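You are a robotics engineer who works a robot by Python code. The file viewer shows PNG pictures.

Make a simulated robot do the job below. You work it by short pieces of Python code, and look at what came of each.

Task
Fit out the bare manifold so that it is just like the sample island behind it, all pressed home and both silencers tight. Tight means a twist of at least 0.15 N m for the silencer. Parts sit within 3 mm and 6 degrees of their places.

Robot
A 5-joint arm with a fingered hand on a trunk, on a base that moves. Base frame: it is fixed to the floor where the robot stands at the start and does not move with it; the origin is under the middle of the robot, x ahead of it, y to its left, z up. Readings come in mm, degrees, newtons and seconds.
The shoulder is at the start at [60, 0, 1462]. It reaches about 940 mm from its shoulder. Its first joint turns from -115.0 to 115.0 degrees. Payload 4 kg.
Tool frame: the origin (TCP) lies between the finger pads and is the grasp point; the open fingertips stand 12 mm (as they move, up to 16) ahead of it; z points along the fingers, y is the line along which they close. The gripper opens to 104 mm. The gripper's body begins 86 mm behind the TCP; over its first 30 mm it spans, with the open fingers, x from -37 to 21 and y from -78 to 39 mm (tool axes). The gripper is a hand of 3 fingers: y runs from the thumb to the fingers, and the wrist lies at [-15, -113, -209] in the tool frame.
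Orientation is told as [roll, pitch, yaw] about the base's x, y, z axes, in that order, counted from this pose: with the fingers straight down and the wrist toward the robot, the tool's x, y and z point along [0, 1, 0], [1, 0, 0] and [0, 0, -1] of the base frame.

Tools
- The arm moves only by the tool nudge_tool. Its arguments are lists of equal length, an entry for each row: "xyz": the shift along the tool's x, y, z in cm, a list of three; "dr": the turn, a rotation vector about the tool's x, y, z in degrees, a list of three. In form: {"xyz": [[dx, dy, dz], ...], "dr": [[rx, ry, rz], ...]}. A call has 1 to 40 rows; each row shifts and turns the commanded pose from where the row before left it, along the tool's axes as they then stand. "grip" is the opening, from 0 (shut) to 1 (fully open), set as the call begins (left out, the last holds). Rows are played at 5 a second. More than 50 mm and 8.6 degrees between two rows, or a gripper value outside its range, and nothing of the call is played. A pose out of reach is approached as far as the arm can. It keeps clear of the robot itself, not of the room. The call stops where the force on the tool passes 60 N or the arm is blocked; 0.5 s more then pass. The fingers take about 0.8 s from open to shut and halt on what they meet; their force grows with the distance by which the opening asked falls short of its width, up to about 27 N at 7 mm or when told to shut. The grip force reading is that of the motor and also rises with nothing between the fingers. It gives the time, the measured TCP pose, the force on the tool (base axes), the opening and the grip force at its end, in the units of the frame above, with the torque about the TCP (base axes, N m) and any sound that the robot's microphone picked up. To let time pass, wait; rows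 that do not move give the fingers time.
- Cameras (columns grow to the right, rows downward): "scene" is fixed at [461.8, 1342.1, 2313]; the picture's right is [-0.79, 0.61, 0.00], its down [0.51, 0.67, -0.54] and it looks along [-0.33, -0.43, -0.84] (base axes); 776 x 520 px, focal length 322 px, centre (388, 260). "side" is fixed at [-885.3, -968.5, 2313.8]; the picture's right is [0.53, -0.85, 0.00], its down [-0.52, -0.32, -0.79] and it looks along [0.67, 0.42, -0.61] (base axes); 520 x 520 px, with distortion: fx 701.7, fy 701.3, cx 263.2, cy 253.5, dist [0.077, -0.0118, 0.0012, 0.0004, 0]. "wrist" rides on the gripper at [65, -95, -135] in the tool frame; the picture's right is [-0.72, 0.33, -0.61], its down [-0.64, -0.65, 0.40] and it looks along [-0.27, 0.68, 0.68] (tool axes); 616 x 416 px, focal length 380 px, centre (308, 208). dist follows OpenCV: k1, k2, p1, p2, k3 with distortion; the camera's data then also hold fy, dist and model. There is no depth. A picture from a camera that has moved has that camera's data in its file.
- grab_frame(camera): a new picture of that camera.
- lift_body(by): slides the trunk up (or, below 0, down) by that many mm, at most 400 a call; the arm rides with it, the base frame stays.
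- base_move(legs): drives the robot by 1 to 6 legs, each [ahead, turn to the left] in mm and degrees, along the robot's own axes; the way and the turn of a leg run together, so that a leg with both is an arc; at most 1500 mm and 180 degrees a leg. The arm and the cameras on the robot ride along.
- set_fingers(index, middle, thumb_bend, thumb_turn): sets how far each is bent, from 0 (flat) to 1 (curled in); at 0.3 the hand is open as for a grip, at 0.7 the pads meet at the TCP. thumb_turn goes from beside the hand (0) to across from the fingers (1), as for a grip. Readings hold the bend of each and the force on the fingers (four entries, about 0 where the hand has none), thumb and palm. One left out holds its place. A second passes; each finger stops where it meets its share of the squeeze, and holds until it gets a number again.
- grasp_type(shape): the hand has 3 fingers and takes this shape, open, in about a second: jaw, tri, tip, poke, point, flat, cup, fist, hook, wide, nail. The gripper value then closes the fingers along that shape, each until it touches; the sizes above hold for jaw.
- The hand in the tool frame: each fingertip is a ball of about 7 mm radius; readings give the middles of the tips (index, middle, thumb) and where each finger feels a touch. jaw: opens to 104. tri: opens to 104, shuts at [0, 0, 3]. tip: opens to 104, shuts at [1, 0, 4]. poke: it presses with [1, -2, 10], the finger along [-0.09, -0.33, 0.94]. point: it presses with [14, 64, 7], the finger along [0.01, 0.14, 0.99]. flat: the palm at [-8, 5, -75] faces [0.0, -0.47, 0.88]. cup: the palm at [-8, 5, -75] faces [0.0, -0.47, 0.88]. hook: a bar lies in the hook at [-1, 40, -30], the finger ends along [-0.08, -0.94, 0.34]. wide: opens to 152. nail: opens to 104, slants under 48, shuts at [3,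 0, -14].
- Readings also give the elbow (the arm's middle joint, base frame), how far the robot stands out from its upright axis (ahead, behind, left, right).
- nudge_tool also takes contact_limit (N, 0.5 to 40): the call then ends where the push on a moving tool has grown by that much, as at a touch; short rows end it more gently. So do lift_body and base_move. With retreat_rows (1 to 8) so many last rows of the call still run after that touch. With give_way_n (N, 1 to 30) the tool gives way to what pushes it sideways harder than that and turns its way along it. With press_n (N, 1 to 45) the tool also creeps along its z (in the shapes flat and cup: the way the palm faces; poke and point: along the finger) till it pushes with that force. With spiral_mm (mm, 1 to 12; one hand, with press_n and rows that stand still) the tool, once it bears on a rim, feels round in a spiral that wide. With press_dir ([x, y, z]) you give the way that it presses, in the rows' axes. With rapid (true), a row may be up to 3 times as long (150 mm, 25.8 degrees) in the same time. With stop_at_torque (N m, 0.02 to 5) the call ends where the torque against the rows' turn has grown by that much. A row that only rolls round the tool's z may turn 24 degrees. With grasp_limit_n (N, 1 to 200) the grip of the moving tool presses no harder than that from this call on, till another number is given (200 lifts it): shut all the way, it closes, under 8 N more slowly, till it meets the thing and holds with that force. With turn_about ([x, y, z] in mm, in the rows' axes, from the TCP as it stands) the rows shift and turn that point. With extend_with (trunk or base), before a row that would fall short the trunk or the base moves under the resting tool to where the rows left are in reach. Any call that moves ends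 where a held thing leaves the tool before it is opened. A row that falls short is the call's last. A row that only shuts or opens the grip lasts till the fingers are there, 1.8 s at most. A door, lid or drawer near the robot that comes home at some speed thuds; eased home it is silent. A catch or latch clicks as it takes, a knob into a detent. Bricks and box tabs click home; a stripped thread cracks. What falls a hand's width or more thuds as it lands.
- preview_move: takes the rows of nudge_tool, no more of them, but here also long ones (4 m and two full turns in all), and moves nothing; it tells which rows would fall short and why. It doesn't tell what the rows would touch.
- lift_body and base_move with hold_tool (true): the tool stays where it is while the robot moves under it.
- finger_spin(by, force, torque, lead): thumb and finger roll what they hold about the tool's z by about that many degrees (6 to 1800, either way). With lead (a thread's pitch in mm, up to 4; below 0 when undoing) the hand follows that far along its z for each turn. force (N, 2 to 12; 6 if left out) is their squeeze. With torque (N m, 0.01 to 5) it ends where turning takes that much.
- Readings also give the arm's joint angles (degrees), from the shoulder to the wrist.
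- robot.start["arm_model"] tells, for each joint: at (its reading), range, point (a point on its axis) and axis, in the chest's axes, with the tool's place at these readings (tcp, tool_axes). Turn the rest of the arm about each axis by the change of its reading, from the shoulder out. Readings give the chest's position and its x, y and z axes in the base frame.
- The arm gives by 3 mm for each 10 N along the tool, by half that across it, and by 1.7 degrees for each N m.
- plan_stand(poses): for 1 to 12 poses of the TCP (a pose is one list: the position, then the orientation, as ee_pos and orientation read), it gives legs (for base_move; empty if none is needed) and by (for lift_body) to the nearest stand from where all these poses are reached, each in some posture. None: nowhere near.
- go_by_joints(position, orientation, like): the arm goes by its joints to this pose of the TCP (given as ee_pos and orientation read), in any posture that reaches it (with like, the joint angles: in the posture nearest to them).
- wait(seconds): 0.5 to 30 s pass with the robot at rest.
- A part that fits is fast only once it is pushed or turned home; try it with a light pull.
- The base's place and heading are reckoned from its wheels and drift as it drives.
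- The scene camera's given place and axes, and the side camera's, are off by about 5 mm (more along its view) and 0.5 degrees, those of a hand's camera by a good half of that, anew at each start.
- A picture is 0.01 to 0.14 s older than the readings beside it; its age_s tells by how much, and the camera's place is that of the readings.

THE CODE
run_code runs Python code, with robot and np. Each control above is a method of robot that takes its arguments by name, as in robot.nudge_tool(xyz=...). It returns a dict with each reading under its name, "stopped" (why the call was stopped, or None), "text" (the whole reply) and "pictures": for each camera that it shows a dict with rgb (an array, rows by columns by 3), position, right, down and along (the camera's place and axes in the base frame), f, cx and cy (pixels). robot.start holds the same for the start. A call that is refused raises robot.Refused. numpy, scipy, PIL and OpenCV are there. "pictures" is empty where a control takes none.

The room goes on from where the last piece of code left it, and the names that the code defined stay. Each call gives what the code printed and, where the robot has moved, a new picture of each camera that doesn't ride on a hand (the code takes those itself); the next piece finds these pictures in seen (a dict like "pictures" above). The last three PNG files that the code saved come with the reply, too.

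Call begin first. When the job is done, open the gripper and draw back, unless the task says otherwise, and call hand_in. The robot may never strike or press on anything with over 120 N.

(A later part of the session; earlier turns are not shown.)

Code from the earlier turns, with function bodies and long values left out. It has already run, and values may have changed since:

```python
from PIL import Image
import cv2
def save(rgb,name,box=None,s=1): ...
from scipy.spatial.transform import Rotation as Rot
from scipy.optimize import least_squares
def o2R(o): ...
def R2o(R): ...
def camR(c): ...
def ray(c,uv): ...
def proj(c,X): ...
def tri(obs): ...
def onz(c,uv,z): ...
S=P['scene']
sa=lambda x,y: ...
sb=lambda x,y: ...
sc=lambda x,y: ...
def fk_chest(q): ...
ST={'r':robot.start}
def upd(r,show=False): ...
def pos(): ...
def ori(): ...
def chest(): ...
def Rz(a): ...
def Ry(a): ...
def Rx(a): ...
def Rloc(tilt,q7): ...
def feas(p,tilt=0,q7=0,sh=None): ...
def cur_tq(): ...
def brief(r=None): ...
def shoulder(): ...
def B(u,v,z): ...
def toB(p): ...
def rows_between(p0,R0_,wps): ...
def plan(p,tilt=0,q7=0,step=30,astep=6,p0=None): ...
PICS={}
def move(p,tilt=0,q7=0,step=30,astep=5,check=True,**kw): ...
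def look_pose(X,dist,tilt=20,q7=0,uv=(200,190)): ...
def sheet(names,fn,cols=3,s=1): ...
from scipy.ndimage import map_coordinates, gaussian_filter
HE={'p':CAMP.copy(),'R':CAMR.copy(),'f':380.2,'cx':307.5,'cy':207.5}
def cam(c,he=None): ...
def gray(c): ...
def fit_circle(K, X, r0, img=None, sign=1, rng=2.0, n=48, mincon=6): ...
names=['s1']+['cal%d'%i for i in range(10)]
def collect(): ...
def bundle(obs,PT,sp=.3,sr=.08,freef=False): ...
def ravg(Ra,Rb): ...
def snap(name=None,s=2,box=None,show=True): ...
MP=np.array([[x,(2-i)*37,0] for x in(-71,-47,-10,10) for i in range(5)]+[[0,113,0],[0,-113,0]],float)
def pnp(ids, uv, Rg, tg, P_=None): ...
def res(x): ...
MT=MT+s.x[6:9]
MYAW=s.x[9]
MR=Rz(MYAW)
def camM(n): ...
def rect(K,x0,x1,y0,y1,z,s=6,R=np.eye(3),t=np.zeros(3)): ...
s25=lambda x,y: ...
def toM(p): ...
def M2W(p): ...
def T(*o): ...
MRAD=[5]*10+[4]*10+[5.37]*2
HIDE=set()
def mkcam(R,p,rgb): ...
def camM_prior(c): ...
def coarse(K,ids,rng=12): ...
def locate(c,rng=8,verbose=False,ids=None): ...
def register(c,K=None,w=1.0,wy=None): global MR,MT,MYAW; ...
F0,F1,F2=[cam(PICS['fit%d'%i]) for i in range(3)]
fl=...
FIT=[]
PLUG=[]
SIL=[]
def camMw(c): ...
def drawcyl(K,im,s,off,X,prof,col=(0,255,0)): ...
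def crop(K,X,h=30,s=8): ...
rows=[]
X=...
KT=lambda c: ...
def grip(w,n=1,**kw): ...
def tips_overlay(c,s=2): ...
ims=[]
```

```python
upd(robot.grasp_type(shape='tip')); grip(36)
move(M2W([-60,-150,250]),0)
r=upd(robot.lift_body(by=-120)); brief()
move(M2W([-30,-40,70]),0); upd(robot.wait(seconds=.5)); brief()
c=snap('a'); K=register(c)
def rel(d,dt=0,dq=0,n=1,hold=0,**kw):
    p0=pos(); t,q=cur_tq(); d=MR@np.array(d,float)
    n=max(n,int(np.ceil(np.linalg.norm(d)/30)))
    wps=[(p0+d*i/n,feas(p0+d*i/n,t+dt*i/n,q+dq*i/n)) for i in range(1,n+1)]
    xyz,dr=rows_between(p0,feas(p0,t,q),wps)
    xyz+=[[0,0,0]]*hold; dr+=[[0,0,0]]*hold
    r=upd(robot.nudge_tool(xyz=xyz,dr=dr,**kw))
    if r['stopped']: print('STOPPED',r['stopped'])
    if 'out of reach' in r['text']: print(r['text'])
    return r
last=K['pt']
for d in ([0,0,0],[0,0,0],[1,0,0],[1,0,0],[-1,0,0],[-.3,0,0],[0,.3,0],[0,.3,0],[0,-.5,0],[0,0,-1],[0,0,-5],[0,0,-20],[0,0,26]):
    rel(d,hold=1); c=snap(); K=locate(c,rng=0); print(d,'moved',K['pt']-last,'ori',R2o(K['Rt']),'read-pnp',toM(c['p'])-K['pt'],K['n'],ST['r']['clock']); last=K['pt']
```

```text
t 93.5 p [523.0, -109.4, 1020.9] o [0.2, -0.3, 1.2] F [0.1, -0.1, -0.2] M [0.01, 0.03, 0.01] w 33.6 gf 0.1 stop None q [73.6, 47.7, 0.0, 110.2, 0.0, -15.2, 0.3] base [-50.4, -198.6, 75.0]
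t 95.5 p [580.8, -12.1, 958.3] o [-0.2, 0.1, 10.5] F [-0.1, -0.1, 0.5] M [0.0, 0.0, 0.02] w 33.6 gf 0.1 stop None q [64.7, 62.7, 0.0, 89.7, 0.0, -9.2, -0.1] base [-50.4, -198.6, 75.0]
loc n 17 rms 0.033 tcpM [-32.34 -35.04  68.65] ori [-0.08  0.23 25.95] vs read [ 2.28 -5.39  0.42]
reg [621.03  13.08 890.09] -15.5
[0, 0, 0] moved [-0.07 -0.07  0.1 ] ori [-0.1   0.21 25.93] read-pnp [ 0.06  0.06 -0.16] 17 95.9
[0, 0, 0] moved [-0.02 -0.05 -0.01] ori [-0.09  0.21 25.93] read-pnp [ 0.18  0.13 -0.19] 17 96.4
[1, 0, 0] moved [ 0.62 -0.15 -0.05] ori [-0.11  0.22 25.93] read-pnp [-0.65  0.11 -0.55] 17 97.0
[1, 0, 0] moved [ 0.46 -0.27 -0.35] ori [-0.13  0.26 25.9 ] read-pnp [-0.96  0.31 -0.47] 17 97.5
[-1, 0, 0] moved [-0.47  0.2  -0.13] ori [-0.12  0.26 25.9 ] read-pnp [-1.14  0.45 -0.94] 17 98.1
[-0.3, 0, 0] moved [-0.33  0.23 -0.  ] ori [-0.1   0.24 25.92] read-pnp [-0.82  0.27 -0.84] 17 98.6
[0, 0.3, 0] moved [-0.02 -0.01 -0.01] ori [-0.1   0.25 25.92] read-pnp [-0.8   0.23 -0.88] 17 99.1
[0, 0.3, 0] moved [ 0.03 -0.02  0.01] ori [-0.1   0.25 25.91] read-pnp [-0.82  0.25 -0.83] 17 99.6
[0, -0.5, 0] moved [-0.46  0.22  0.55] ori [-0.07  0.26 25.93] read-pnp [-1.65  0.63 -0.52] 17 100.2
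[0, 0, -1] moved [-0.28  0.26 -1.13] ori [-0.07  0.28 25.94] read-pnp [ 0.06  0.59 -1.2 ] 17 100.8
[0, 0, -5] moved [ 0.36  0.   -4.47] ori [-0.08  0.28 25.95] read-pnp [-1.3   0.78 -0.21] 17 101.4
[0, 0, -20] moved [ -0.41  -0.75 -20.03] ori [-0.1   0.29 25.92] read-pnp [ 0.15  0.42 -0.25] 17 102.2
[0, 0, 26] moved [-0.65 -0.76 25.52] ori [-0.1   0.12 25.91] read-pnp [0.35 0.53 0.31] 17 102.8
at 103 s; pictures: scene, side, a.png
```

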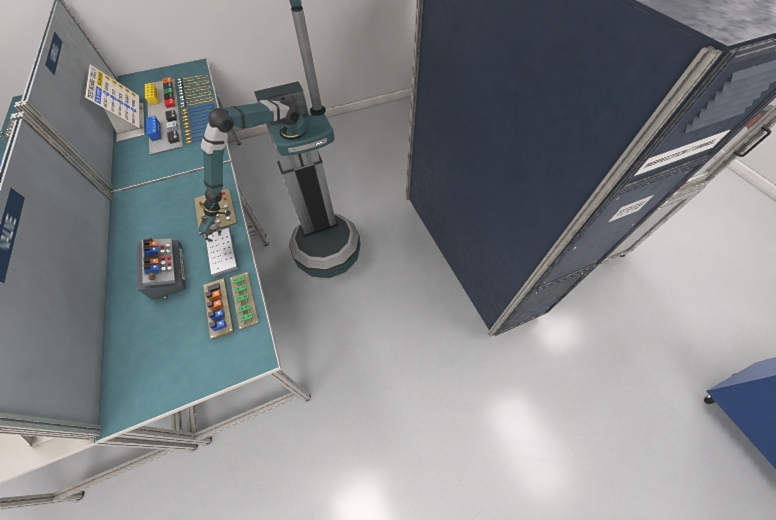

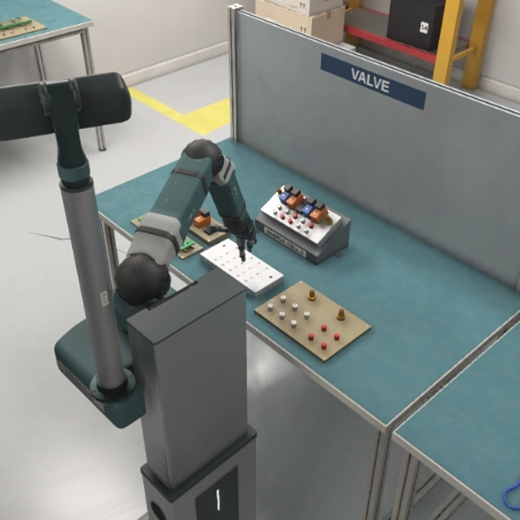

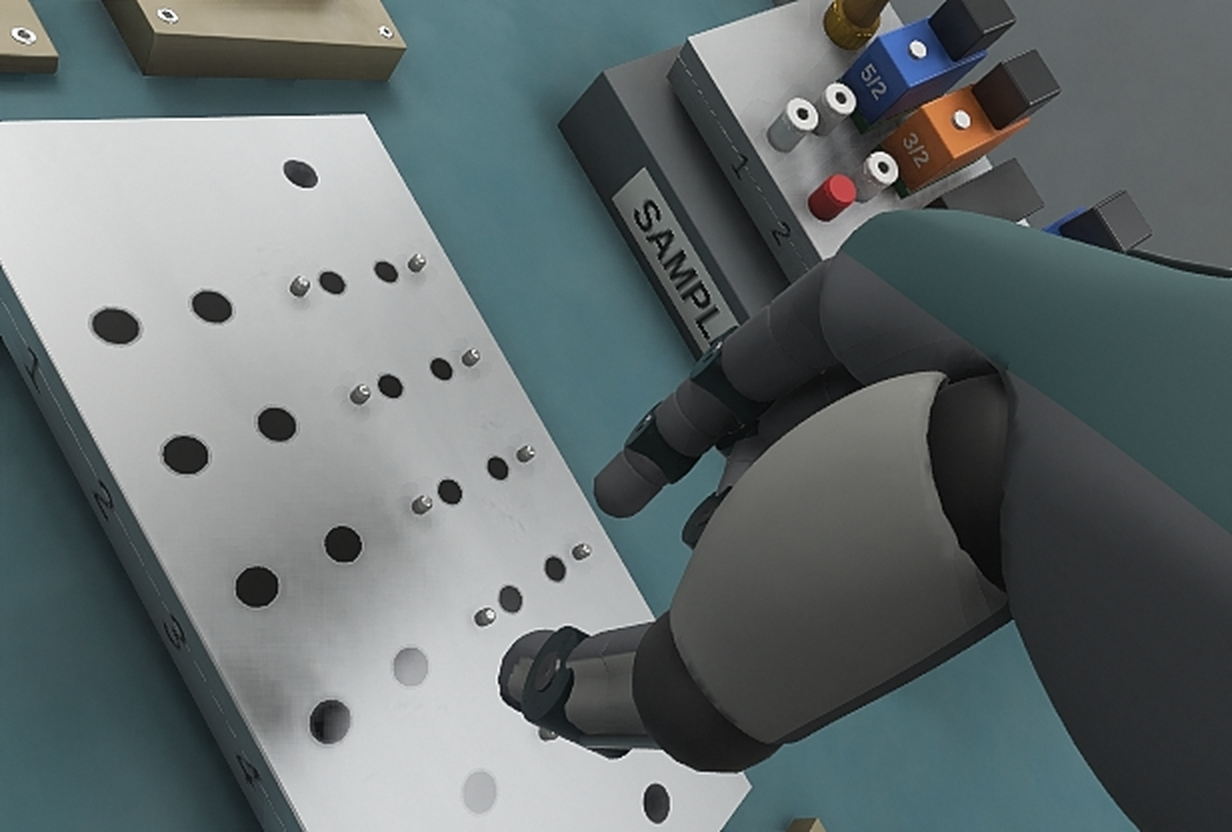

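```python
FIT=[T((F0,a),(F1,b),(F2,c_))[0] for a,b,c_ in fl]
PLUG=[T(*o)[0] for o in [((F0,(623,688)),(F1,(666,715)),(F2,(799,546))),((F0,(709,559)),(F1,(722,574)),(F2,(757,388))),((F0,(813,634)),(F1,(832,655)),(F2,(889,370))),((F0,(735,761)),(F2,(938,523)))]]
SIL=[T(*o)[0] for o in [((F0,(568,158)),(F1,(542,171)),(F2,(323,176))),((F0,(840,386)),(F1,(811,400)),(F2,(715,159)))]]
print(np.array(FIT),np.array(PLUG),np.array(SIL))
Kt=KT(PICS['h_tip_26'])
def onx(K,uv,x):
    o,d=ray(K,uv); return o+d*(x-o[0])/d[0]
cr=lambda x,y:(200+(x%600)/2,100+(y%632)/2)
print('index joints',onx(Kt,cr(846,238),8),onx(Kt,cr(910,163),9),'middle dip',onx(Kt,cr(895,315),-3),'thumb joint',onx(Kt,cr(760,450),10))
grip(46)
def goM(p,tilt=0,q7=0,**kw): return move(M2W(p),tilt,q7,**kw)
def pM(): return toM(pos())
goM([SIL[0][0],SIL[0][1],60]); upd(robot.wait(seconds=.5)); brief(); c=snap('sil_a')
goM([SIL[0][0],SIL[0][1],30]); upd(robot.wait(seconds=.5)); brief(); c=snap('sil_b')
```

```text
[[ -94.49 -209.13   -2.  ]
 [ -94.5  -259.37   -1.99]
 [ -94.42 -309.74   -2.57]
 [ -39.45 -209.19   -1.45]
 [ -39.27 -259.28   -2.01]
 [ -39.36 -309.6    -1.81]] [[ -94.53 -379.91   -6.62]
 [ -39.49 -379.91   -6.04]
 [ -38.94 -430.13   -6.93]
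 [ -94.87 -429.62   -5.44]] [[  36.94 -259.28   13.11]
 [  37.18 -379.96   12.19]]
index joints [  8.    25.37 -13.56] [  9.    39.73 -30.18] middle dip [ -3.     5.82 -25.74] thumb joint [ 10.   -32.71 -20.49]
t 106.1 p [587.7, -246.3, 949.2] o [0.0, 0.0, -11.2] F [-0.6, 0.4, 1.1] M [0.0, 0.01, 0.03] w 43.4 gf 0.1 stop None q [86.1, 64.3, 0.0, 88.4, 0.0, -9.8, 0.0] base [-50.4, -198.6, 75.0]
t 107.3 p [587.2, -247.3, 921.4] o [0.0, 0.0, -11.2] F [0.4, -0.5, -0.3] M [-0.02, -0.03, -0.01] w 43.5 gf 0.1 stop None q [86.2, 68.5, 0.0, 85.6, 0.0, -11.2, 0.0] base [-50.4, -198.6, 75.0]
at 107 s; pictures: scene, side, sil_a.png, sil_b.png
```

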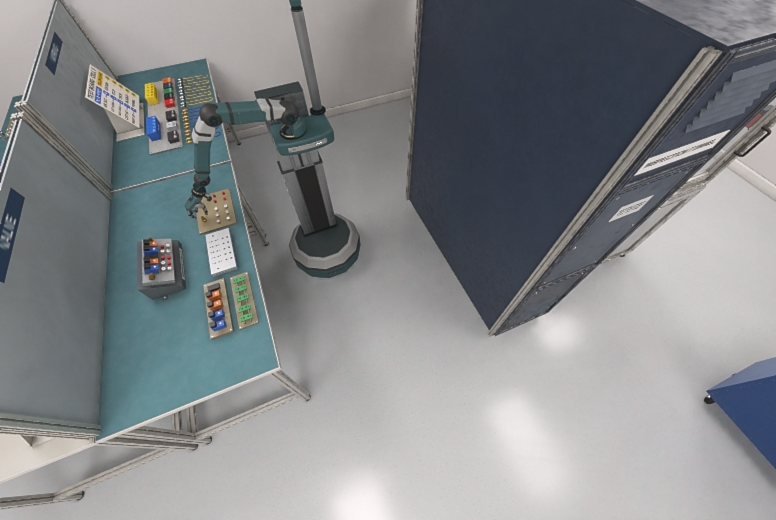

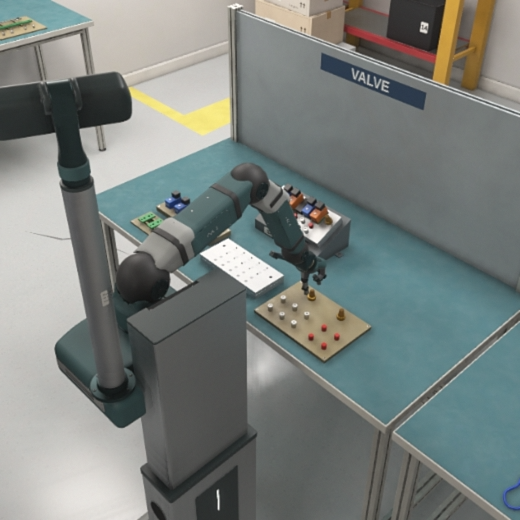

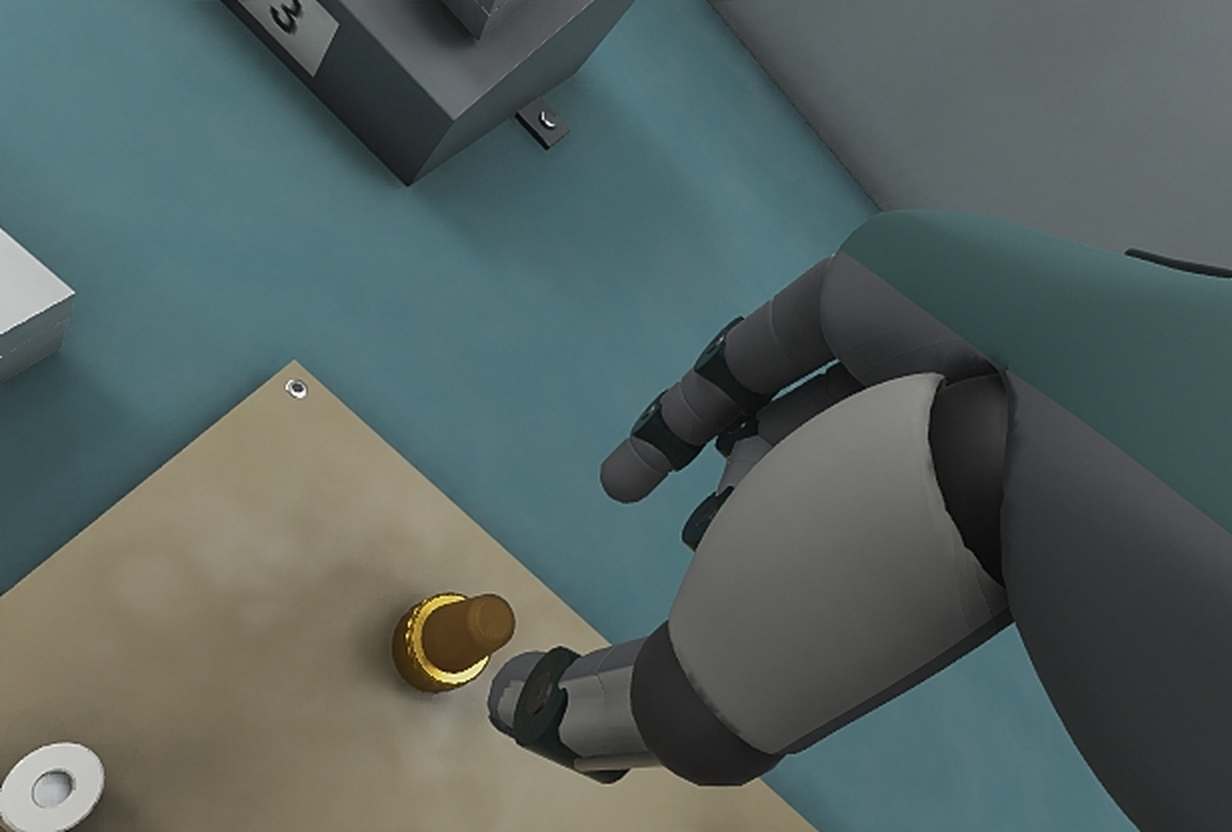

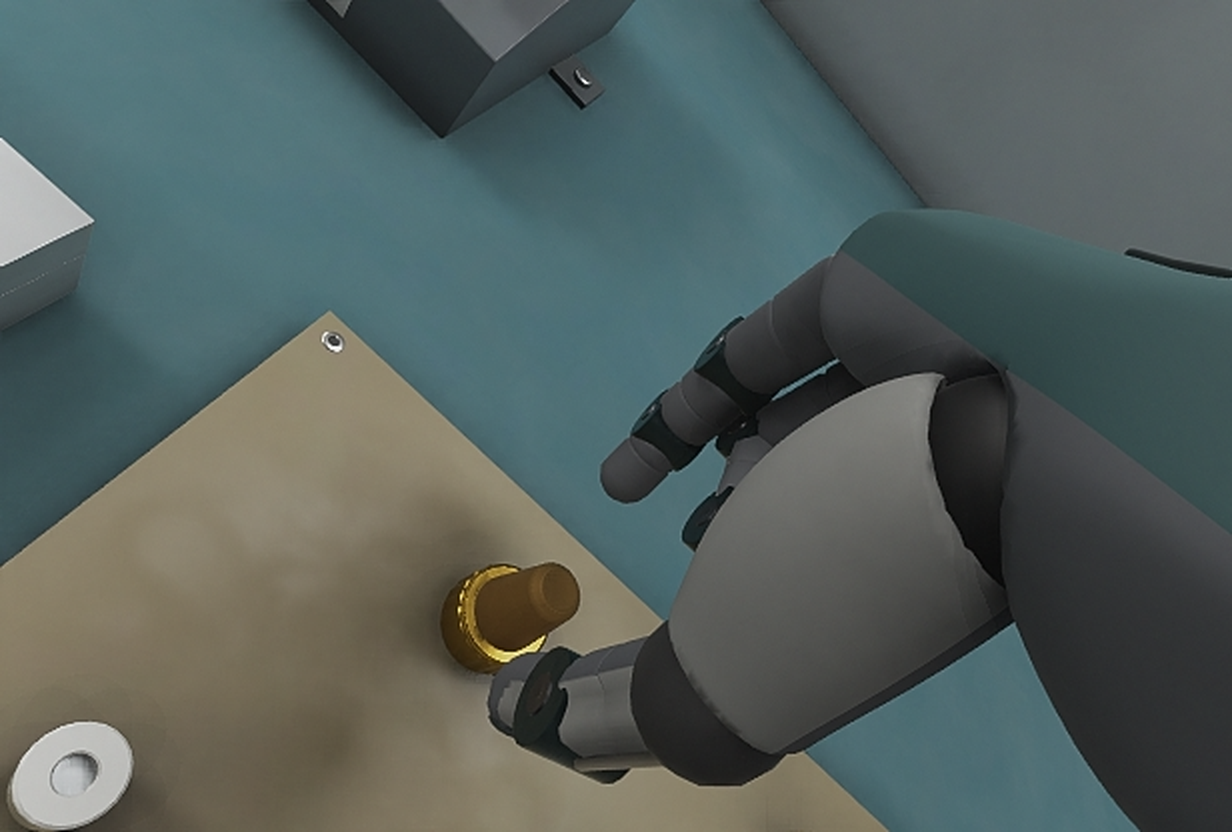

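```python
TH=np.linspace(0,2*np.pi,72,endpoint=False)
def ring(X,R,r,z): return X+np.c_[r*np.cos(TH),r*np.sin(TH),np.full(len(TH),z)]@R.T
def hull(uv): return uv[cv2.convexHull(uv.astype(np.float32),returnPoints=False)[:,0]]
def sdist(H,q):
    # signed distance of points q to convex polygon H (outside>0), and outward normals
    e=np.roll(H,-1,0)-H; L=np.linalg.norm(e,axis=1); k=L>1e-6; e=e[k]/L[k,None]; Hh=H[k]
    n=np.c_[e[:,1],-e[:,0]]
    if ((Hh-Hh.mean(0))*n).sum()<0: n=-n
    d=np.einsum('qhk,hk->qh',q[:,None]-Hh[None],n); return d.max(1),n[d.argmax(1)]
def resample(H,ds=1.5):
    Hc=np.vstack([H,H[:1]]); s=np.r_[0,np.cumsum(np.linalg.norm(np.diff(Hc,axis=0),axis=1))]; t=np.arange(0,s[-1],ds)
    return np.c_[np.interp(t,s,Hc[:,0]),np.interp(t,s,Hc[:,1])]
def edge_search(feat,q,n,rng,sign=None):
    t=np.arange(-rng-1,rng+1.01,.1); P_=q[:,None]+n[:,None]*t[None,:,None]
    if feat.ndim==2: feat=feat[...,None]
    v=np.stack([map_coordinates(feat[...,k],[P_[...,1],P_[...,0]],order=1,mode='nearest') for k in range(feat.shape[2])],-1)
    g=np.gradient(gaussian_filter(v,(0,5,0),mode='nearest'),axis=1)*10
    g=np.linalg.norm(g,axis=2) if sign is None else sign*g[...,0]
    g=g[:,10:-10]; k=g.argmax(1); ok=(k>0)&(k<g.shape[1]-1)
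    e=P_[np.arange(len(q)),k+10]; ok&=(e[:,0]>1)&(e[:,0]<614)&(e[:,1]>1)&(e[:,1]<414)
    return e,g.max(1),ok
def handlike(rgb):
    f=cv2.GaussianBlur(rgb.astype(float),(0,0),.7); mx=f.max(2); mn=f.min(2)
    return (mx<100)&(((mx-mn)<14)|((f[...,0]<f[...,1])&(mx<50)))
def fit_model(model,x0,Ks,prior=None,rngs=(3,2,1.5),mincon=8,feat=None,sign=None,masks=None,fs=.25):
    # model(x,i) -> list of groups; a group is a list of 3D point sets whose hulls are united
    x=np.array(x0,float)
    for rng in rngs:
        data=[]
        for i,K in enumerate(Ks):
            F=K['rgb'].astype(float) if feat is None else feat(K['rgb'])
            for gi,g in enumerate(model(x,i)):
                Hs=[hull(proj(K,P_)) for P_ in g]
                for hi,H in enumerate(Hs):
                    q=resample(H); n=sdist(H,q)[1]; ok0=np.ones(len(q),bool)
                    for hj,H2 in enumerate(Hs):
                        if hj!=hi: ok0&=sdist(H2,q)[0]>1.5
                    e,con,ok=edge_search(F,q,n,rng,sign); ok&=ok0&(con>mincon)
                    if masks is not None and masks[i] is not None:
                        ok&=~masks[i][np.clip(np.round(q[:,1]).astype(int),0,415),np.clip(np.round(q[:,0]).astype(int),0,615)]
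                    if ok.any(): data.append((i,gi,hi,e[ok]))
        def res(x):
            ms=[model(x,i) for i in range(len(Ks))]
            out=[sdist(hull(proj(Ks[i],ms[i][gi][hi])),e)[0]/fs for i,gi,hi,e in data]
            if prior is not None: out.append(prior(x))
            return np.concatenate(out)
        s=least_squares(res,x,loss='cauchy',diff_step=None,x_scale=1.0); x=s.x
    r=res(x)*fs
    return x,{'data':data,'mad':float(np.median(abs(r))),'n':len(r),'sd':np.sqrt(np.diag(np.linalg.pinv(s.jac.T@s.jac)))}
def show_fit(model,x,Ks,info=None,h=40,s=6):
    out=[]
    for i,K in enumerate(Ks):
        gs=model(x,i); im,off=crop(K,np.vstack(gs[0]).mean(0),h,s)
        for g in gs:
            for P_ in g: cv2.polylines(im,[np.round(((hull(proj(K,P_))+.5-off)*s-.5)*16).astype(np.int32)],True,(0,255,0),1,cv2.LINE_AA,4)
        if info:
            for ii,gi,hi,e in info['data']:
                if ii==i:
                    for p_ in e: cv2.circle(im,tuple(np.round((p_+.5-off)*s-.5).astype(int)),1,(255,0,255),-1)
        out.append(im)
    return out
I3=np.eye(3)
def silpts(X,R,rc,hc,r0,r1,H,ch):
    return [[np.vstack([ring(X,R,rc-.7,0),ring(X,R,rc,.7),ring(X,R,rc,hc-.7),ring(X,R,rc-.7,hc)]),np.vstack([ring(X,R,r0,hc),ring(X,R,r1,H-ch),ring(X,R,r1-ch,H)])]]
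Ks=[camM_prior(PICS[n]) for n in('fit0','fit1','fit2','sil_a','sil_b')]
def m(x,i): return silpts(np.r_[x[0:2],x[2]]+x[9+3*i:12+3*i],I3,*x[3:9])
x,info=fit_model(m,np.r_[36.9,-259.3,-21.5,13,11,10,7,34.5,2,np.zeros(15)],Ks,prior=lambda x:np.r_[x[9:]/.5,(x[8]-2)/.3],rngs=(4,3,2,1.5))
print(x,info['mad'],info['sd'])
o=show_fit(m,x,Ks,info); save(np.vstack([np.hstack(o[:3]),np.hstack(o[3:]+[o[0]*0])]),'a.png')
```

```text
[  35.15 -260.06  -19.86   12.17   12.44    9.64    6.93   36.21    1.98   -0.1     1.13   -0.01   -0.2     0.15   -0.42    0.59   -0.5     0.25    0.04
    0.07   -0.2    -0.02   -0.15    0.33] 0.11208106324460854 [0.54 0.35 1.04 0.07 0.28 0.12 0.05 0.32 0.29 0.32 0.4  0.45 0.55 0.37 0.59 0.5  0.39 0.52 0.31 0.33 0.44 0.31 0.33 0.5 ]
at 107 s; pictures: a.png
```

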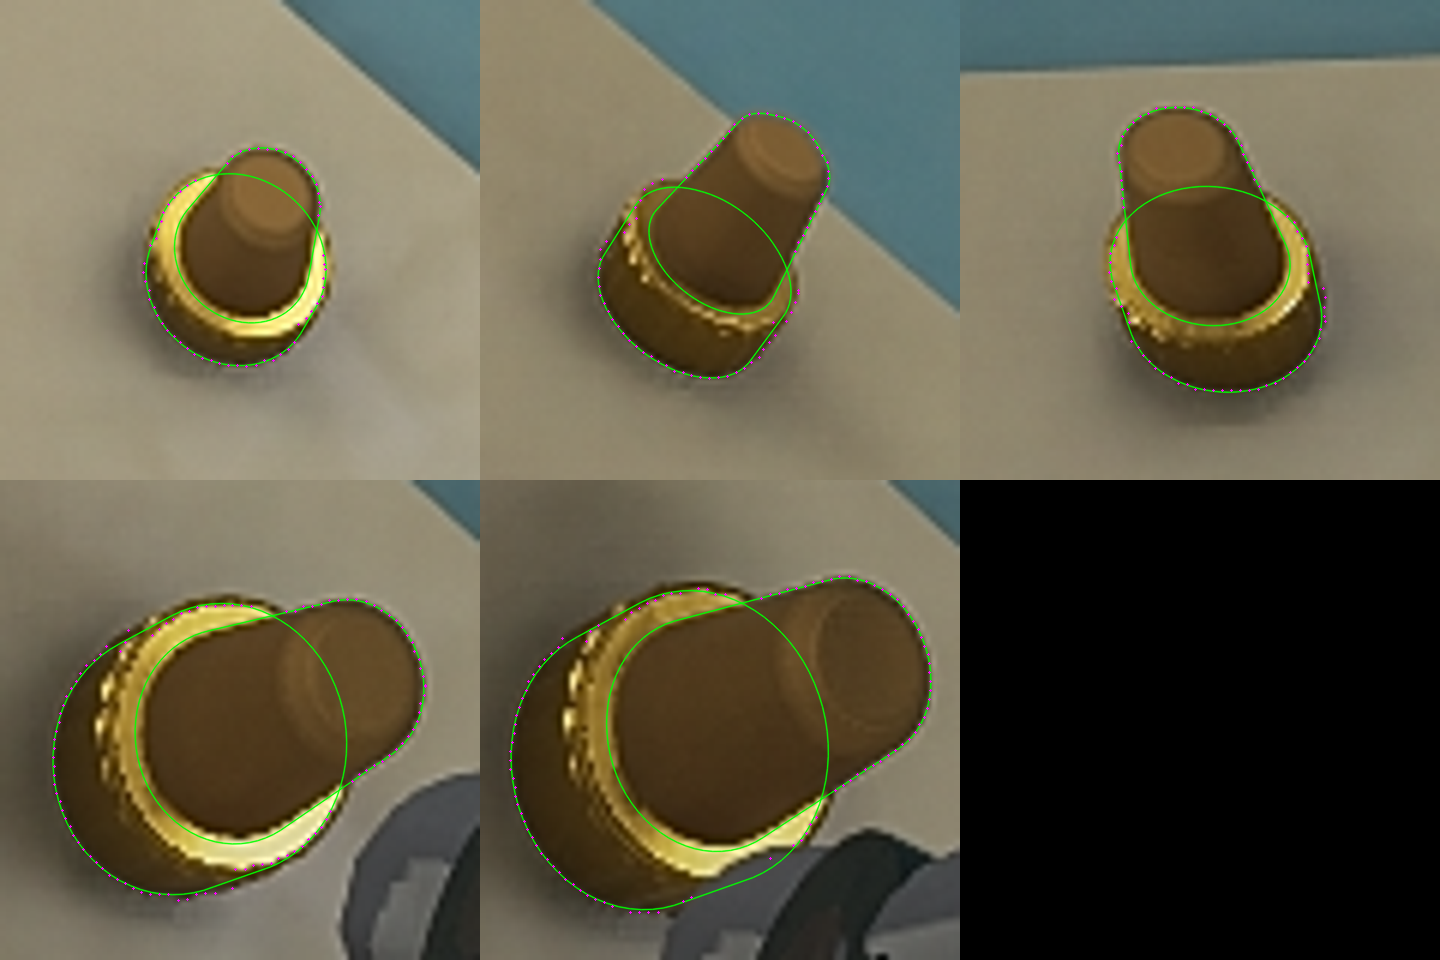

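```python
SILD=(12.4,12.4,9.6,6.93,36.2,2)
def sil_fit(c,X0,K=None,zsd=.5,name=None,rngs=(4,3,2,1.5),tiltsd=.01):
    K=K or camM_prior(c)
    def m(x,i): return silpts(x[:3],Rot.from_rotvec(np.radians([x[3],x[4],0])).as_matrix(),*SILD)
    x,info=fit_model(m,np.r_[X0,0,0],[K],prior=lambda x:np.r_[(x[2]-X0[2])/zsd,x[3:5]/tiltsd],rngs=rngs)
    return x,info,show_fit(m,x,[K],info)[0]
goM([35.3,-260,15],contact_limit=2); upd(robot.wait(seconds=.5)); c=snap()
x,info,im1=sil_fit(c,[35.2,-260,-20]); print(x,info['mad'],toM(c['p']))
d=x[:3]-toM(c['p']); d[2]=-5; rel(d,contact_limit=2)
r=rel([0,0,-20],n=10,contact_limit=1.5); print(r['text']); c=snap('a'); print(toM(c['p']))
x,info,im2=sil_fit(c,[35.2,-260,-20]); print(x,info['mad'])
save(np.hstack([im1,im2]),'b.png')
```

```text
[  35.05 -259.3   -21.07    0.     -0.  ] 0.19502294411808271 [  34.32 -257.94   14.35]
STOPPED stopped in row 10: the force on the tool changed by as much as was asked; the commanded pose now lies on the row's line, as far along as the tool got
clock: 112.1
ee_pos: [585.7, -247.2, 884.1]
orientation: [-0.1, -0.1, -11.1]
ft_force: [-0.8, 0.8, 0.1]
moment: [0.02, -0.03, -0.03]
gripper_width: 45.3
grip_force: 0.1
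shape: tip
bend: [0.52, 0.93, 0.53, 1.0]
finger forces: [0.5, 0.1, 0.0, 0.0, 0.1, 0.0]
fingertips: [[0.2, 31.1, 4.0], [-9.7, -3.8, -46.3], [0.0, -31.9, 3.3]]
touch: [[2.6, 33.0, 11.8], -, -]
joint angles: [86.3, 73.9, 0.0, 81.7, 0.0, -12.7, -0.1]
elbow: [297.4, -205.1, 1400.4]
joints allow a turn about the tool's z of: [0.0, 0.0]
trunk travel left (down, up): [-856.0, 134.0]
robot x, y, heading: [-50.4, -198.6, 75.0]
stands out: [286.0, 286.0, 326.0, 680.0]
chest position: [-50.2, -196.8, 1342.7]
chest axes: [[0.2578, 0.9662, 0.0], [-0.9662, 0.2578, -0.0001], [-0.0001, 0.0, 1.0]]
stopped in row 10: the force on the tool changed by as much as was asked; the commanded pose now lies on the row's line, as far along as the tool got
[  35.24 -260.15   -6.13]
[  35.07 -259.73  -21.35    0.     -0.  ] 0.1836957857653323
at 112 s; pictures: scene, side, a.png, b.png
```

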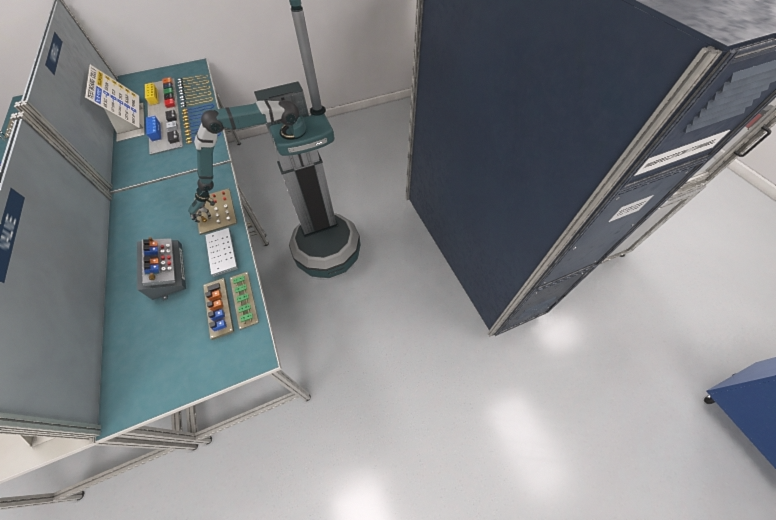

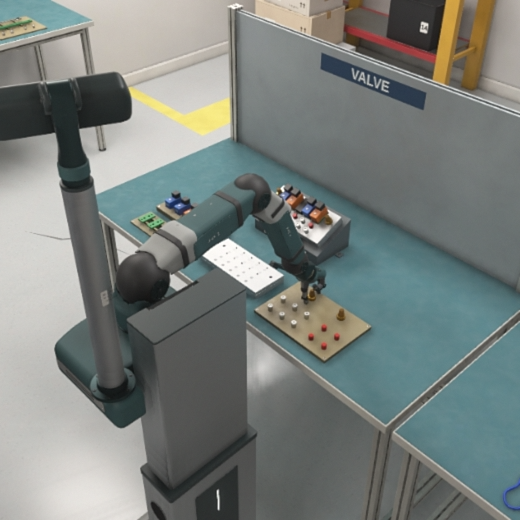

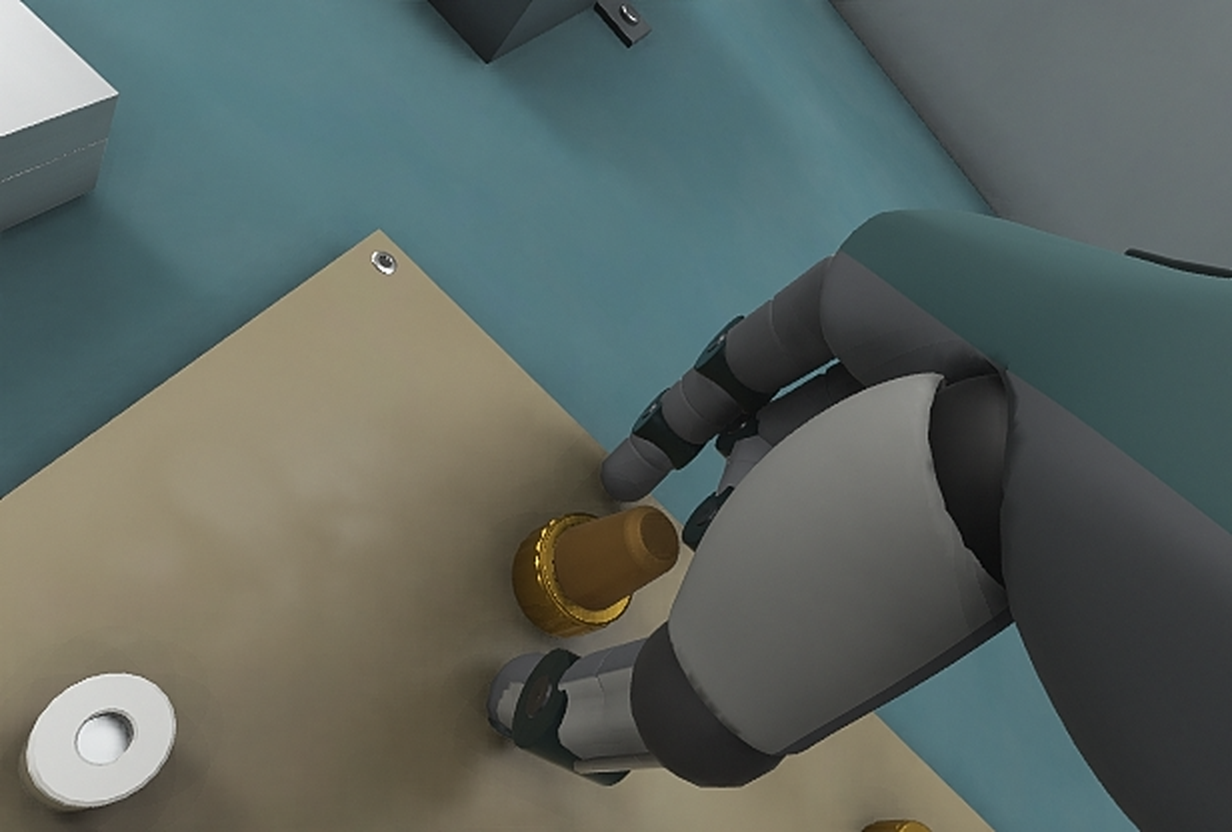

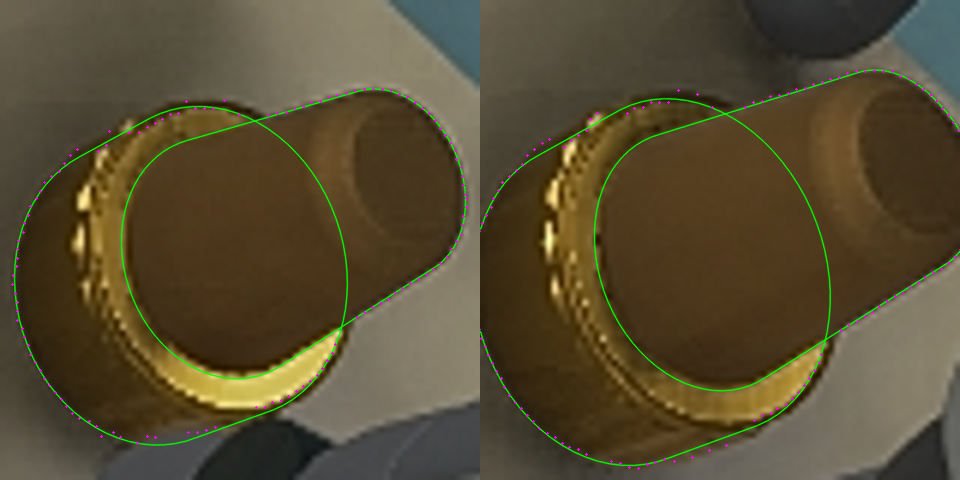

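```python
PICS['sil_c']=PICS['a']
Ks={n:camM_prior(PICS[n]) for n in('fit0','fit1','fit2','sil_a','sil_b','sil_c')}
print('corner',tri([(Ks['fit1'],s25(347,10)),(Ks['fit2'],s25(30,153)),(Ks['sil_a'],sc(294,360)),(Ks['sil_b'],sc(330,311)),(Ks['sil_c'],sc(379,229))]))
print('corner',tri([(Ks['sil_a'],sc(294,360)),(Ks['sil_b'],sc(330,311)),(Ks['sil_c'],sc(379,229))]))
print('manif corner',tri([(Ks['sil_a'],sc(75,293)),(Ks['sil_b'],sc(95,220)),(Ks['sil_c'],sc(119,94))]),[onz(Ks[n],sc(*u),0) for n,u in(('sil_a',(75,293)),('sil_b',(95,220)),('sil_c',(119,94)))])
print('manif corner from s1', onz(camM('s1'),sc(719,489),0),onz(camM('s1'),sc(570,687),0),onz(camM('s1'),sc(80,207),0),onz(camM('s1'),sc(336,54),0))
for j in range(6):
    o=[];rr=[]
    for n,K in Ks.items():
        f=fit_circle(K,FIT[j],7.85,sign=-1,rng=2.5)
        if f: o.append((K,proj(K,f[0])[0])); rr.append((n,round(f[1],2)))
    print(j,tri(o),rr)
```

```text
corner (array([  77.01, -174.48,  -21.21]), [0.3, 1.1, 0.5, 0.3, 1.3])
corner (array([  77.59, -174.14,  -22.62]), [0.5, 0.7, 0.9])
manif corner (array([  38.15, -133.3 ,   -3.4 ]), [0.6, 0.7, 1.0]) [array([  36.39, -135.16,    0.  ]), array([  36.93, -134.77,    0.  ]), array([  34.65, -134.73,    0.  ])]
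manif corner from s1 [  36.07 -133.7     0.  ] [ -86.59 -133.8     0.  ] [-86.68 134.43   0.  ] [ 36.13 134.83   0.  ]
0 (array([ -94.53, -209.35,   -1.56]), [0.6, 0.2, 0.8]) [('fit0', np.float64(7.83)), ('fit1', np.float64(7.86)), ('fit2', np.float64(7.84))]
1 (array([ -94.59, -259.6 ,   -1.47]), [0.7, 0.2, 0.8]) [('fit0', np.float64(7.8)), ('fit1', np.float64(7.82)), ('fit2', np.float64(7.84))]
2 (array([ -94.57, -309.83,   -1.51]), [0.8, 0.2, 0.8]) [('fit0', np.float64(7.82)), ('fit1', np.float64(7.84)), ('fit2', np.float64(7.91))]
3 (array([ -40.19, -209.56,   -0.22]), [0.6, 0.3, 1.1, 1.0]) [('fit0', np.float64(7.86)), ('fit1', np.float64(7.83)), ('fit2', np.float64(7.83)), ('sil_c', np.float64(7.83))]
4 (array([ -39.42, -259.65,   -1.05]), [0.8, 0.3, 0.9]) [('fit0', np.float64(7.87)), ('fit1', np.float64(7.85)), ('fit2', np.float64(7.83))]
5 (array([ -39.46, -309.78,   -0.97]), [0.9, 0.3, 1.0]) [('fit0', np.float64(7.81)), ('fit1', np.float64(7.78)), ('fit2', np.float64(7.75))]
at 112 s; pictures: none, as the robot has not moved
```

```python
def fing(r=None):
    r=r or ST['r']; print('  zM %.1f'%toM(r['ee_pos'])[2],'F',r['ft_force'],'ff',r['finger forces'],'tips',r['fingertips'],'touch',r.get('touch'),'w',r['gripper_width'],'gf',r['grip_force'])
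upd(robot.wait(seconds=.5)); fing()
for i in range(5):
    rel([0,0,-1]); r=upd(robot.wait(seconds=.5)); fing(); print(toM(snap()['p']))
    if r['ft_force'][2]>4: break
rel([0,0,60],n=3)
goM([-45,-110,60]); goM([-45,-110,22]); upd(robot.wait(seconds=.5)); c=snap(); K=locate(c,verbose=True)
r=rel([0,0,-14],n=14,contact_limit=1.5); fing(); c=snap(); K=locate(c,verbose=True)
for i in range(3):
    rel([0,0,-.7]); r=upd(robot.wait(seconds=.5)); fing(); K=locate(snap(),verbose=True)
    if r['ft_force'][2]>4: break
rel([0,0,40],n=2)
```

```text
zM -6.0 F [-0.7, 0.0, 1.1] ff [0.8, 0.0, 0.1, 0.1, 0.1, 0.1] tips [[0.2, 31.1, 4.0], [-9.7, -3.8, -46.3], [0.0, -31.9, 3.3]] touch [[3.3, 33.5, 12.6], None, None] w 45.2 gf 0.2
  zM -6.2 F [-0.3, -1.0, 2.3] ff [1.8, 0.1, 0.0, 0.0, 0.7, 0.0] tips [[0.2, 31.1, 4.0], [-9.7, -3.8, -46.3], [0.0, -31.9, 3.3]] touch [[2.4, 32.3, 11.5], None, [4.8, -34.9, 12.1]] w 45.2 gf 0.0
[  35.48 -260.09   -6.3 ]
  zM -6.2 F [0.4, -0.1, 2.3] ff [1.8, 0.0, 0.1, 0.0, 0.6, 0.1] tips [[0.2, 31.1, 4.0], [-9.7, -3.8, -46.3], [0.0, -31.9, 3.3]] touch [[3.2, 32.8, 11.5], None, [3.2, -34.4, 11.6]] w 45.3 gf 0.0
[  35.48 -260.09   -6.3 ]
  zM -6.4 F [-0.2, -0.4, 4.6] ff [3.2, 0.1, 0.1, 0.0, 1.3, 0.0] tips [[0.2, 30.3, 4.6], [-9.7, -3.8, -46.3], [0.0, -31.9, 3.3]] touch [[2.7, 33.0, 12.2], None, [4.4, -34.7, 12.0]] w 46.0 gf 0.1
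[  36.66 -260.01   -6.21]
loc n 16 rms 0.053 tcpM [ -44.72 -109.38   21.69] ori [ 0.14  0.08 19.64] vs read [-0.85  0.45 -0.15]
STOPPED stopped in row 12: the force on the tool changed by as much as was asked; the commanded pose now lies on the row's line, as far along as the tool got
  zM 11.8 F [-1.0, 0.4, 1.8] ff [0.8, 0.1, 0.0, 0.1, 0.0, 0.0] tips [[0.2, 30.3, 4.6], [-9.7, -3.8, -46.3], [0.0, -31.9, 3.3]] touch [[2.6, 32.8, 10.9], None, None] w 45.5 gf 0.1
loc n 16 rms 0.032 tcpM [ -44.84 -109.83   12.64] ori [ 0.12  0.02 19.63] vs read [-0.47  0.59 -0.36]
  zM 11.8 F [0.3, -1.0, 3.9] ff [2.2, 0.1, 0.0, 0.0, 0.3, 0.0] tips [[0.2, 30.3, 4.6], [-9.7, -3.8, -46.3], [0.0, -31.9, 3.3]] touch [[3.4, 33.2, 12.2], None, None] w 45.2 gf 0.1
loc n 16 rms 0.035 tcpM [ -45.45 -109.41   12.52] ori [ 0.15 -0.06 19.63] vs read [-0.58  1.19 -0.33]
  zM 11.6 F [1.1, -0.2, 2.2] ff [0.0, 0.1, 0.0, 0.1, 2.2, 0.1] tips [[0.3, 28.9, 3.2], [-9.7, -3.8, -46.3], [0.0, -31.9, 3.3]] touch [None, None, [3.2, -34.4, 12.8]] w 46.3 gf 0.0
loc n 16 rms 0.052 tcpM [ -45.55 -109.42   12.23] ori [ 0.17 -0.04 19.65] vs read [-1.11  1.15 -0.67]
  zM 11.6 F [0.4, -0.6, 6.6] ff [3.2, 0.0, 0.0, 0.1, 2.3, 0.0] tips [[0.2, 29.2, 4.1], [-9.7, -3.8, -46.3], [0.0, -31.9, 3.3]] touch [[3.2, 32.3, 11.6], None, [4.3, -34.7, 11.5]] w 45.8 gf 0.1
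loc n 16 rms 0.043 tcpM [ -45.55 -109.37   12.13] ori [ 0.19 -0.05 19.66] vs read [-0.93  1.12 -0.58]
at 126 s; pictures: scene, side
```

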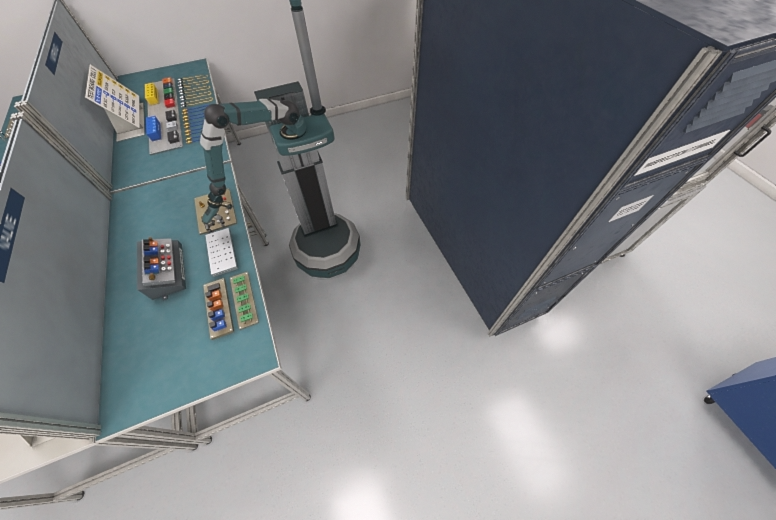

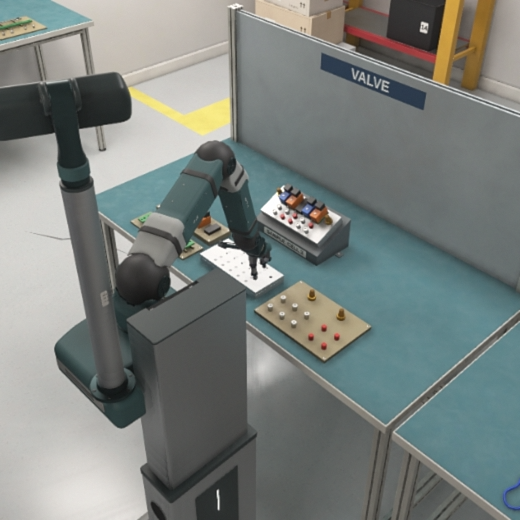

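```python
Ks=[camM_prior(PICS[n]) for n in('fit0','fit1','fit2','sil_a','sil_b','sil_c')]
def m(x,i): return silpts(np.r_[x[0:2],x[2]]+x[9+3*i:12+3*i],I3,*x[3:9])
x,info=fit_model(m,np.r_[34,-259.3,-18.5,12.2,12,9.5,6.9,35.5,2,np.zeros(18)],Ks,prior=lambda x:np.r_[x[9:]/.5,(x[8]-2)/.3,(x[2]+18)/.05,x[-1]/.1],rngs=(4,3,2,1.5))
print(x,info['mad'])
SILD=tuple(x[3:9]); SIL[0]=np.r_[x[:2],-18]
goM([-30,-130,70]); goM([SIL[0][0],SIL[0][1],60]); goM([SIL[0][0],SIL[0][1],5],contact_limit=2); upd(robot.wait(seconds=.5)); c=snap()
x,info,im1=sil_fit(c,SIL[0],zsd=.1); print(x,info['mad'],toM(c['p']))
d=x[:3]-toM(c['p']); d[2]=-4.5-toM(c['p'])[2]; rel(d,n=4,contact_limit=2,hold=1); c=snap()
x,info,im2=sil_fit(c,SIL[0],zsd=.1); print(x,info['mad'],toM(c['p'])); fing()
save(np.hstack([im1,im2]),'b.png')
```

```text
[  35.68 -260.09  -21.64   12.13   13.15    9.61    6.99   36.42    1.92   -0.07    1.29    0.09    0.54    0.27    0.05    0.98   -0.35    0.5    -0.05
   -0.17    0.4    -0.11   -0.36    1.12   -0.66    0.4    -0.04] 0.11752839732605558
[  35.5  -260.49  -21.55    0.     -0.  ] 0.14997445866288306 [  36.38 -261.99    5.67]
[  35.59 -259.86  -21.19    0.     -0.  ] 0.10331665094697584 [  35.84 -260.14   -4.26]
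  zM -4.2 F [0.4, 0.4, -0.1] ff [0.0, 0.0, 0.0, 0.0, 0.0, 0.0] tips [[0.3, 30.3, 4.0], [-9.7, -3.8, -46.3], [0.0, -31.9, 3.3]] touch None w 46.4 gf 0.0
at 133 s; pictures: scene, side, b.png
```

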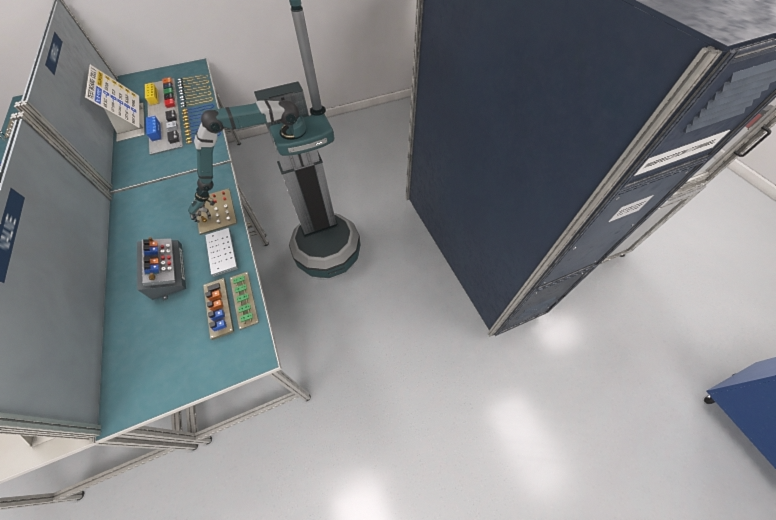

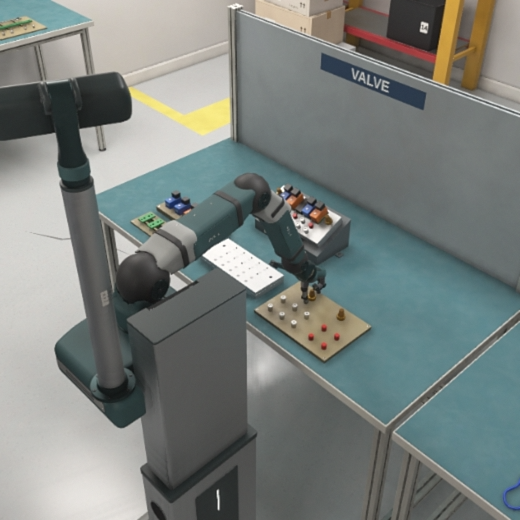

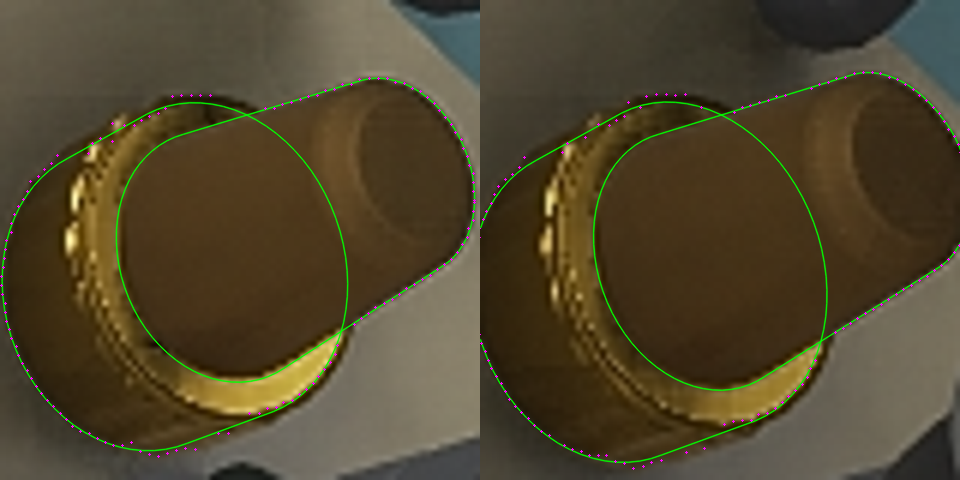

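```python
def fit_model(model,x0,Ks,prior=None,rngs=(3,2,1.5),mincon=8,feat=None,sign=None,masks=None,fs=.3,ds=1.5):
    x=np.array(x0,float); Fs=[K['rgb'].astype(float) if feat is None else feat(K['rgb']) for K in Ks]
    for rng in rngs:
        data=[]
        for i,K in enumerate(Ks):
            for gi,g in enumerate(model(x,i)):
                Hs=[hull(proj(K,P_)) for P_ in g]
                for hi,H in enumerate(Hs):
                    q=resample(H,ds); n=sdist(H,q)[1]; ok0=np.ones(len(q),bool)
                    for hj,H2 in enumerate(Hs):
                        if hj!=hi: ok0&=sdist(H2,q)[0]>1.5
                    e,con,ok=edge_search(Fs[i],q,n,rng,sign); ok&=ok0&(con>mincon)
                    if masks is not None and masks[i] is not None:
                        ok&=~masks[i][np.clip(np.round(q[:,1]).astype(int),0,415),np.clip(np.round(q[:,0]).astype(int),0,615)]
                    if ok.any(): data.append((i,gi,hi,e[ok]))
        sc_=max(fs,rng/4)if rng>1.6 else fs
        def raw(x):
            ms=[model(x,i) for i in range(len(Ks))]
            return np.concatenate([sdist(hull(proj(Ks[i],ms[i][gi][hi])),e)[0] for i,gi,hi,e in data])
        def res(x):
            r=raw(x)/sc_; r=np.sign(r)*np.sqrt(np.log1p(r*r))*.6
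            return r if prior is None else np.r_[r,prior(x)]
        def jac(x):
            r0=res(x); return np.array([(res(x+1e-3*np.eye(len(x))[k])-r0)/1e-3 for k in range(len(x))]).T
        s=least_squares(res,x,jac=jac,max_nfev=25); x=s.x
    r=raw(x)
    return x,{'data':data,'mad':float(np.median(abs(r))),'n':len(r),'sd':np.sqrt(np.diag(np.linalg.pinv(s.jac.T@s.jac)))}
Ks=[camM(n) for n in('s1','cal0','cal6','cal8','cal2')]
def m(x,i): return silpts(x[:3],I3,*x[3:9])
x,info=fit_model(m,np.r_[35,-259.3,-20,12.2,12,9.5,6.9,35.5,2],Ks,prior=lambda x:np.r_[(x[8]-2)/.3],rngs=(4,3,2,1.5))
print(x,info['mad'],info['sd'])
o=show_fit(m,x,Ks,info); save(np.vstack([np.hstack(o[:3]),np.hstack(o[3:]+[o[0]*0])]),'a.png')
for j in (0,3,4):
    o=[];rr=[]
    for n in names:
        K=camM(n); f=fit_circle(K,FIT[j]+[-1,0,2],7.8,sign=-1,rng=2.5)
        if f and f[2]<.2: o.append((K,proj(K,f[0])[0])); rr.append((n,round(f[1],2)))
    if len(o)>1: print(j,tri(o),rr)
```

```text
[  34.98 -259.79  -18.39   12.88   12.5     9.25    6.97   35.01    2.01] 0.11642858525356559 [0.17 0.26 0.3  0.11 0.42 0.28 0.13 0.35 0.28]
4 (array([ -39.88, -260.24,   -0.23]), [0.1, 0.1]) [('cal0', np.float64(7.83)), ('cal2', np.float64(7.82))]
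at 133 s; pictures: a.png
```

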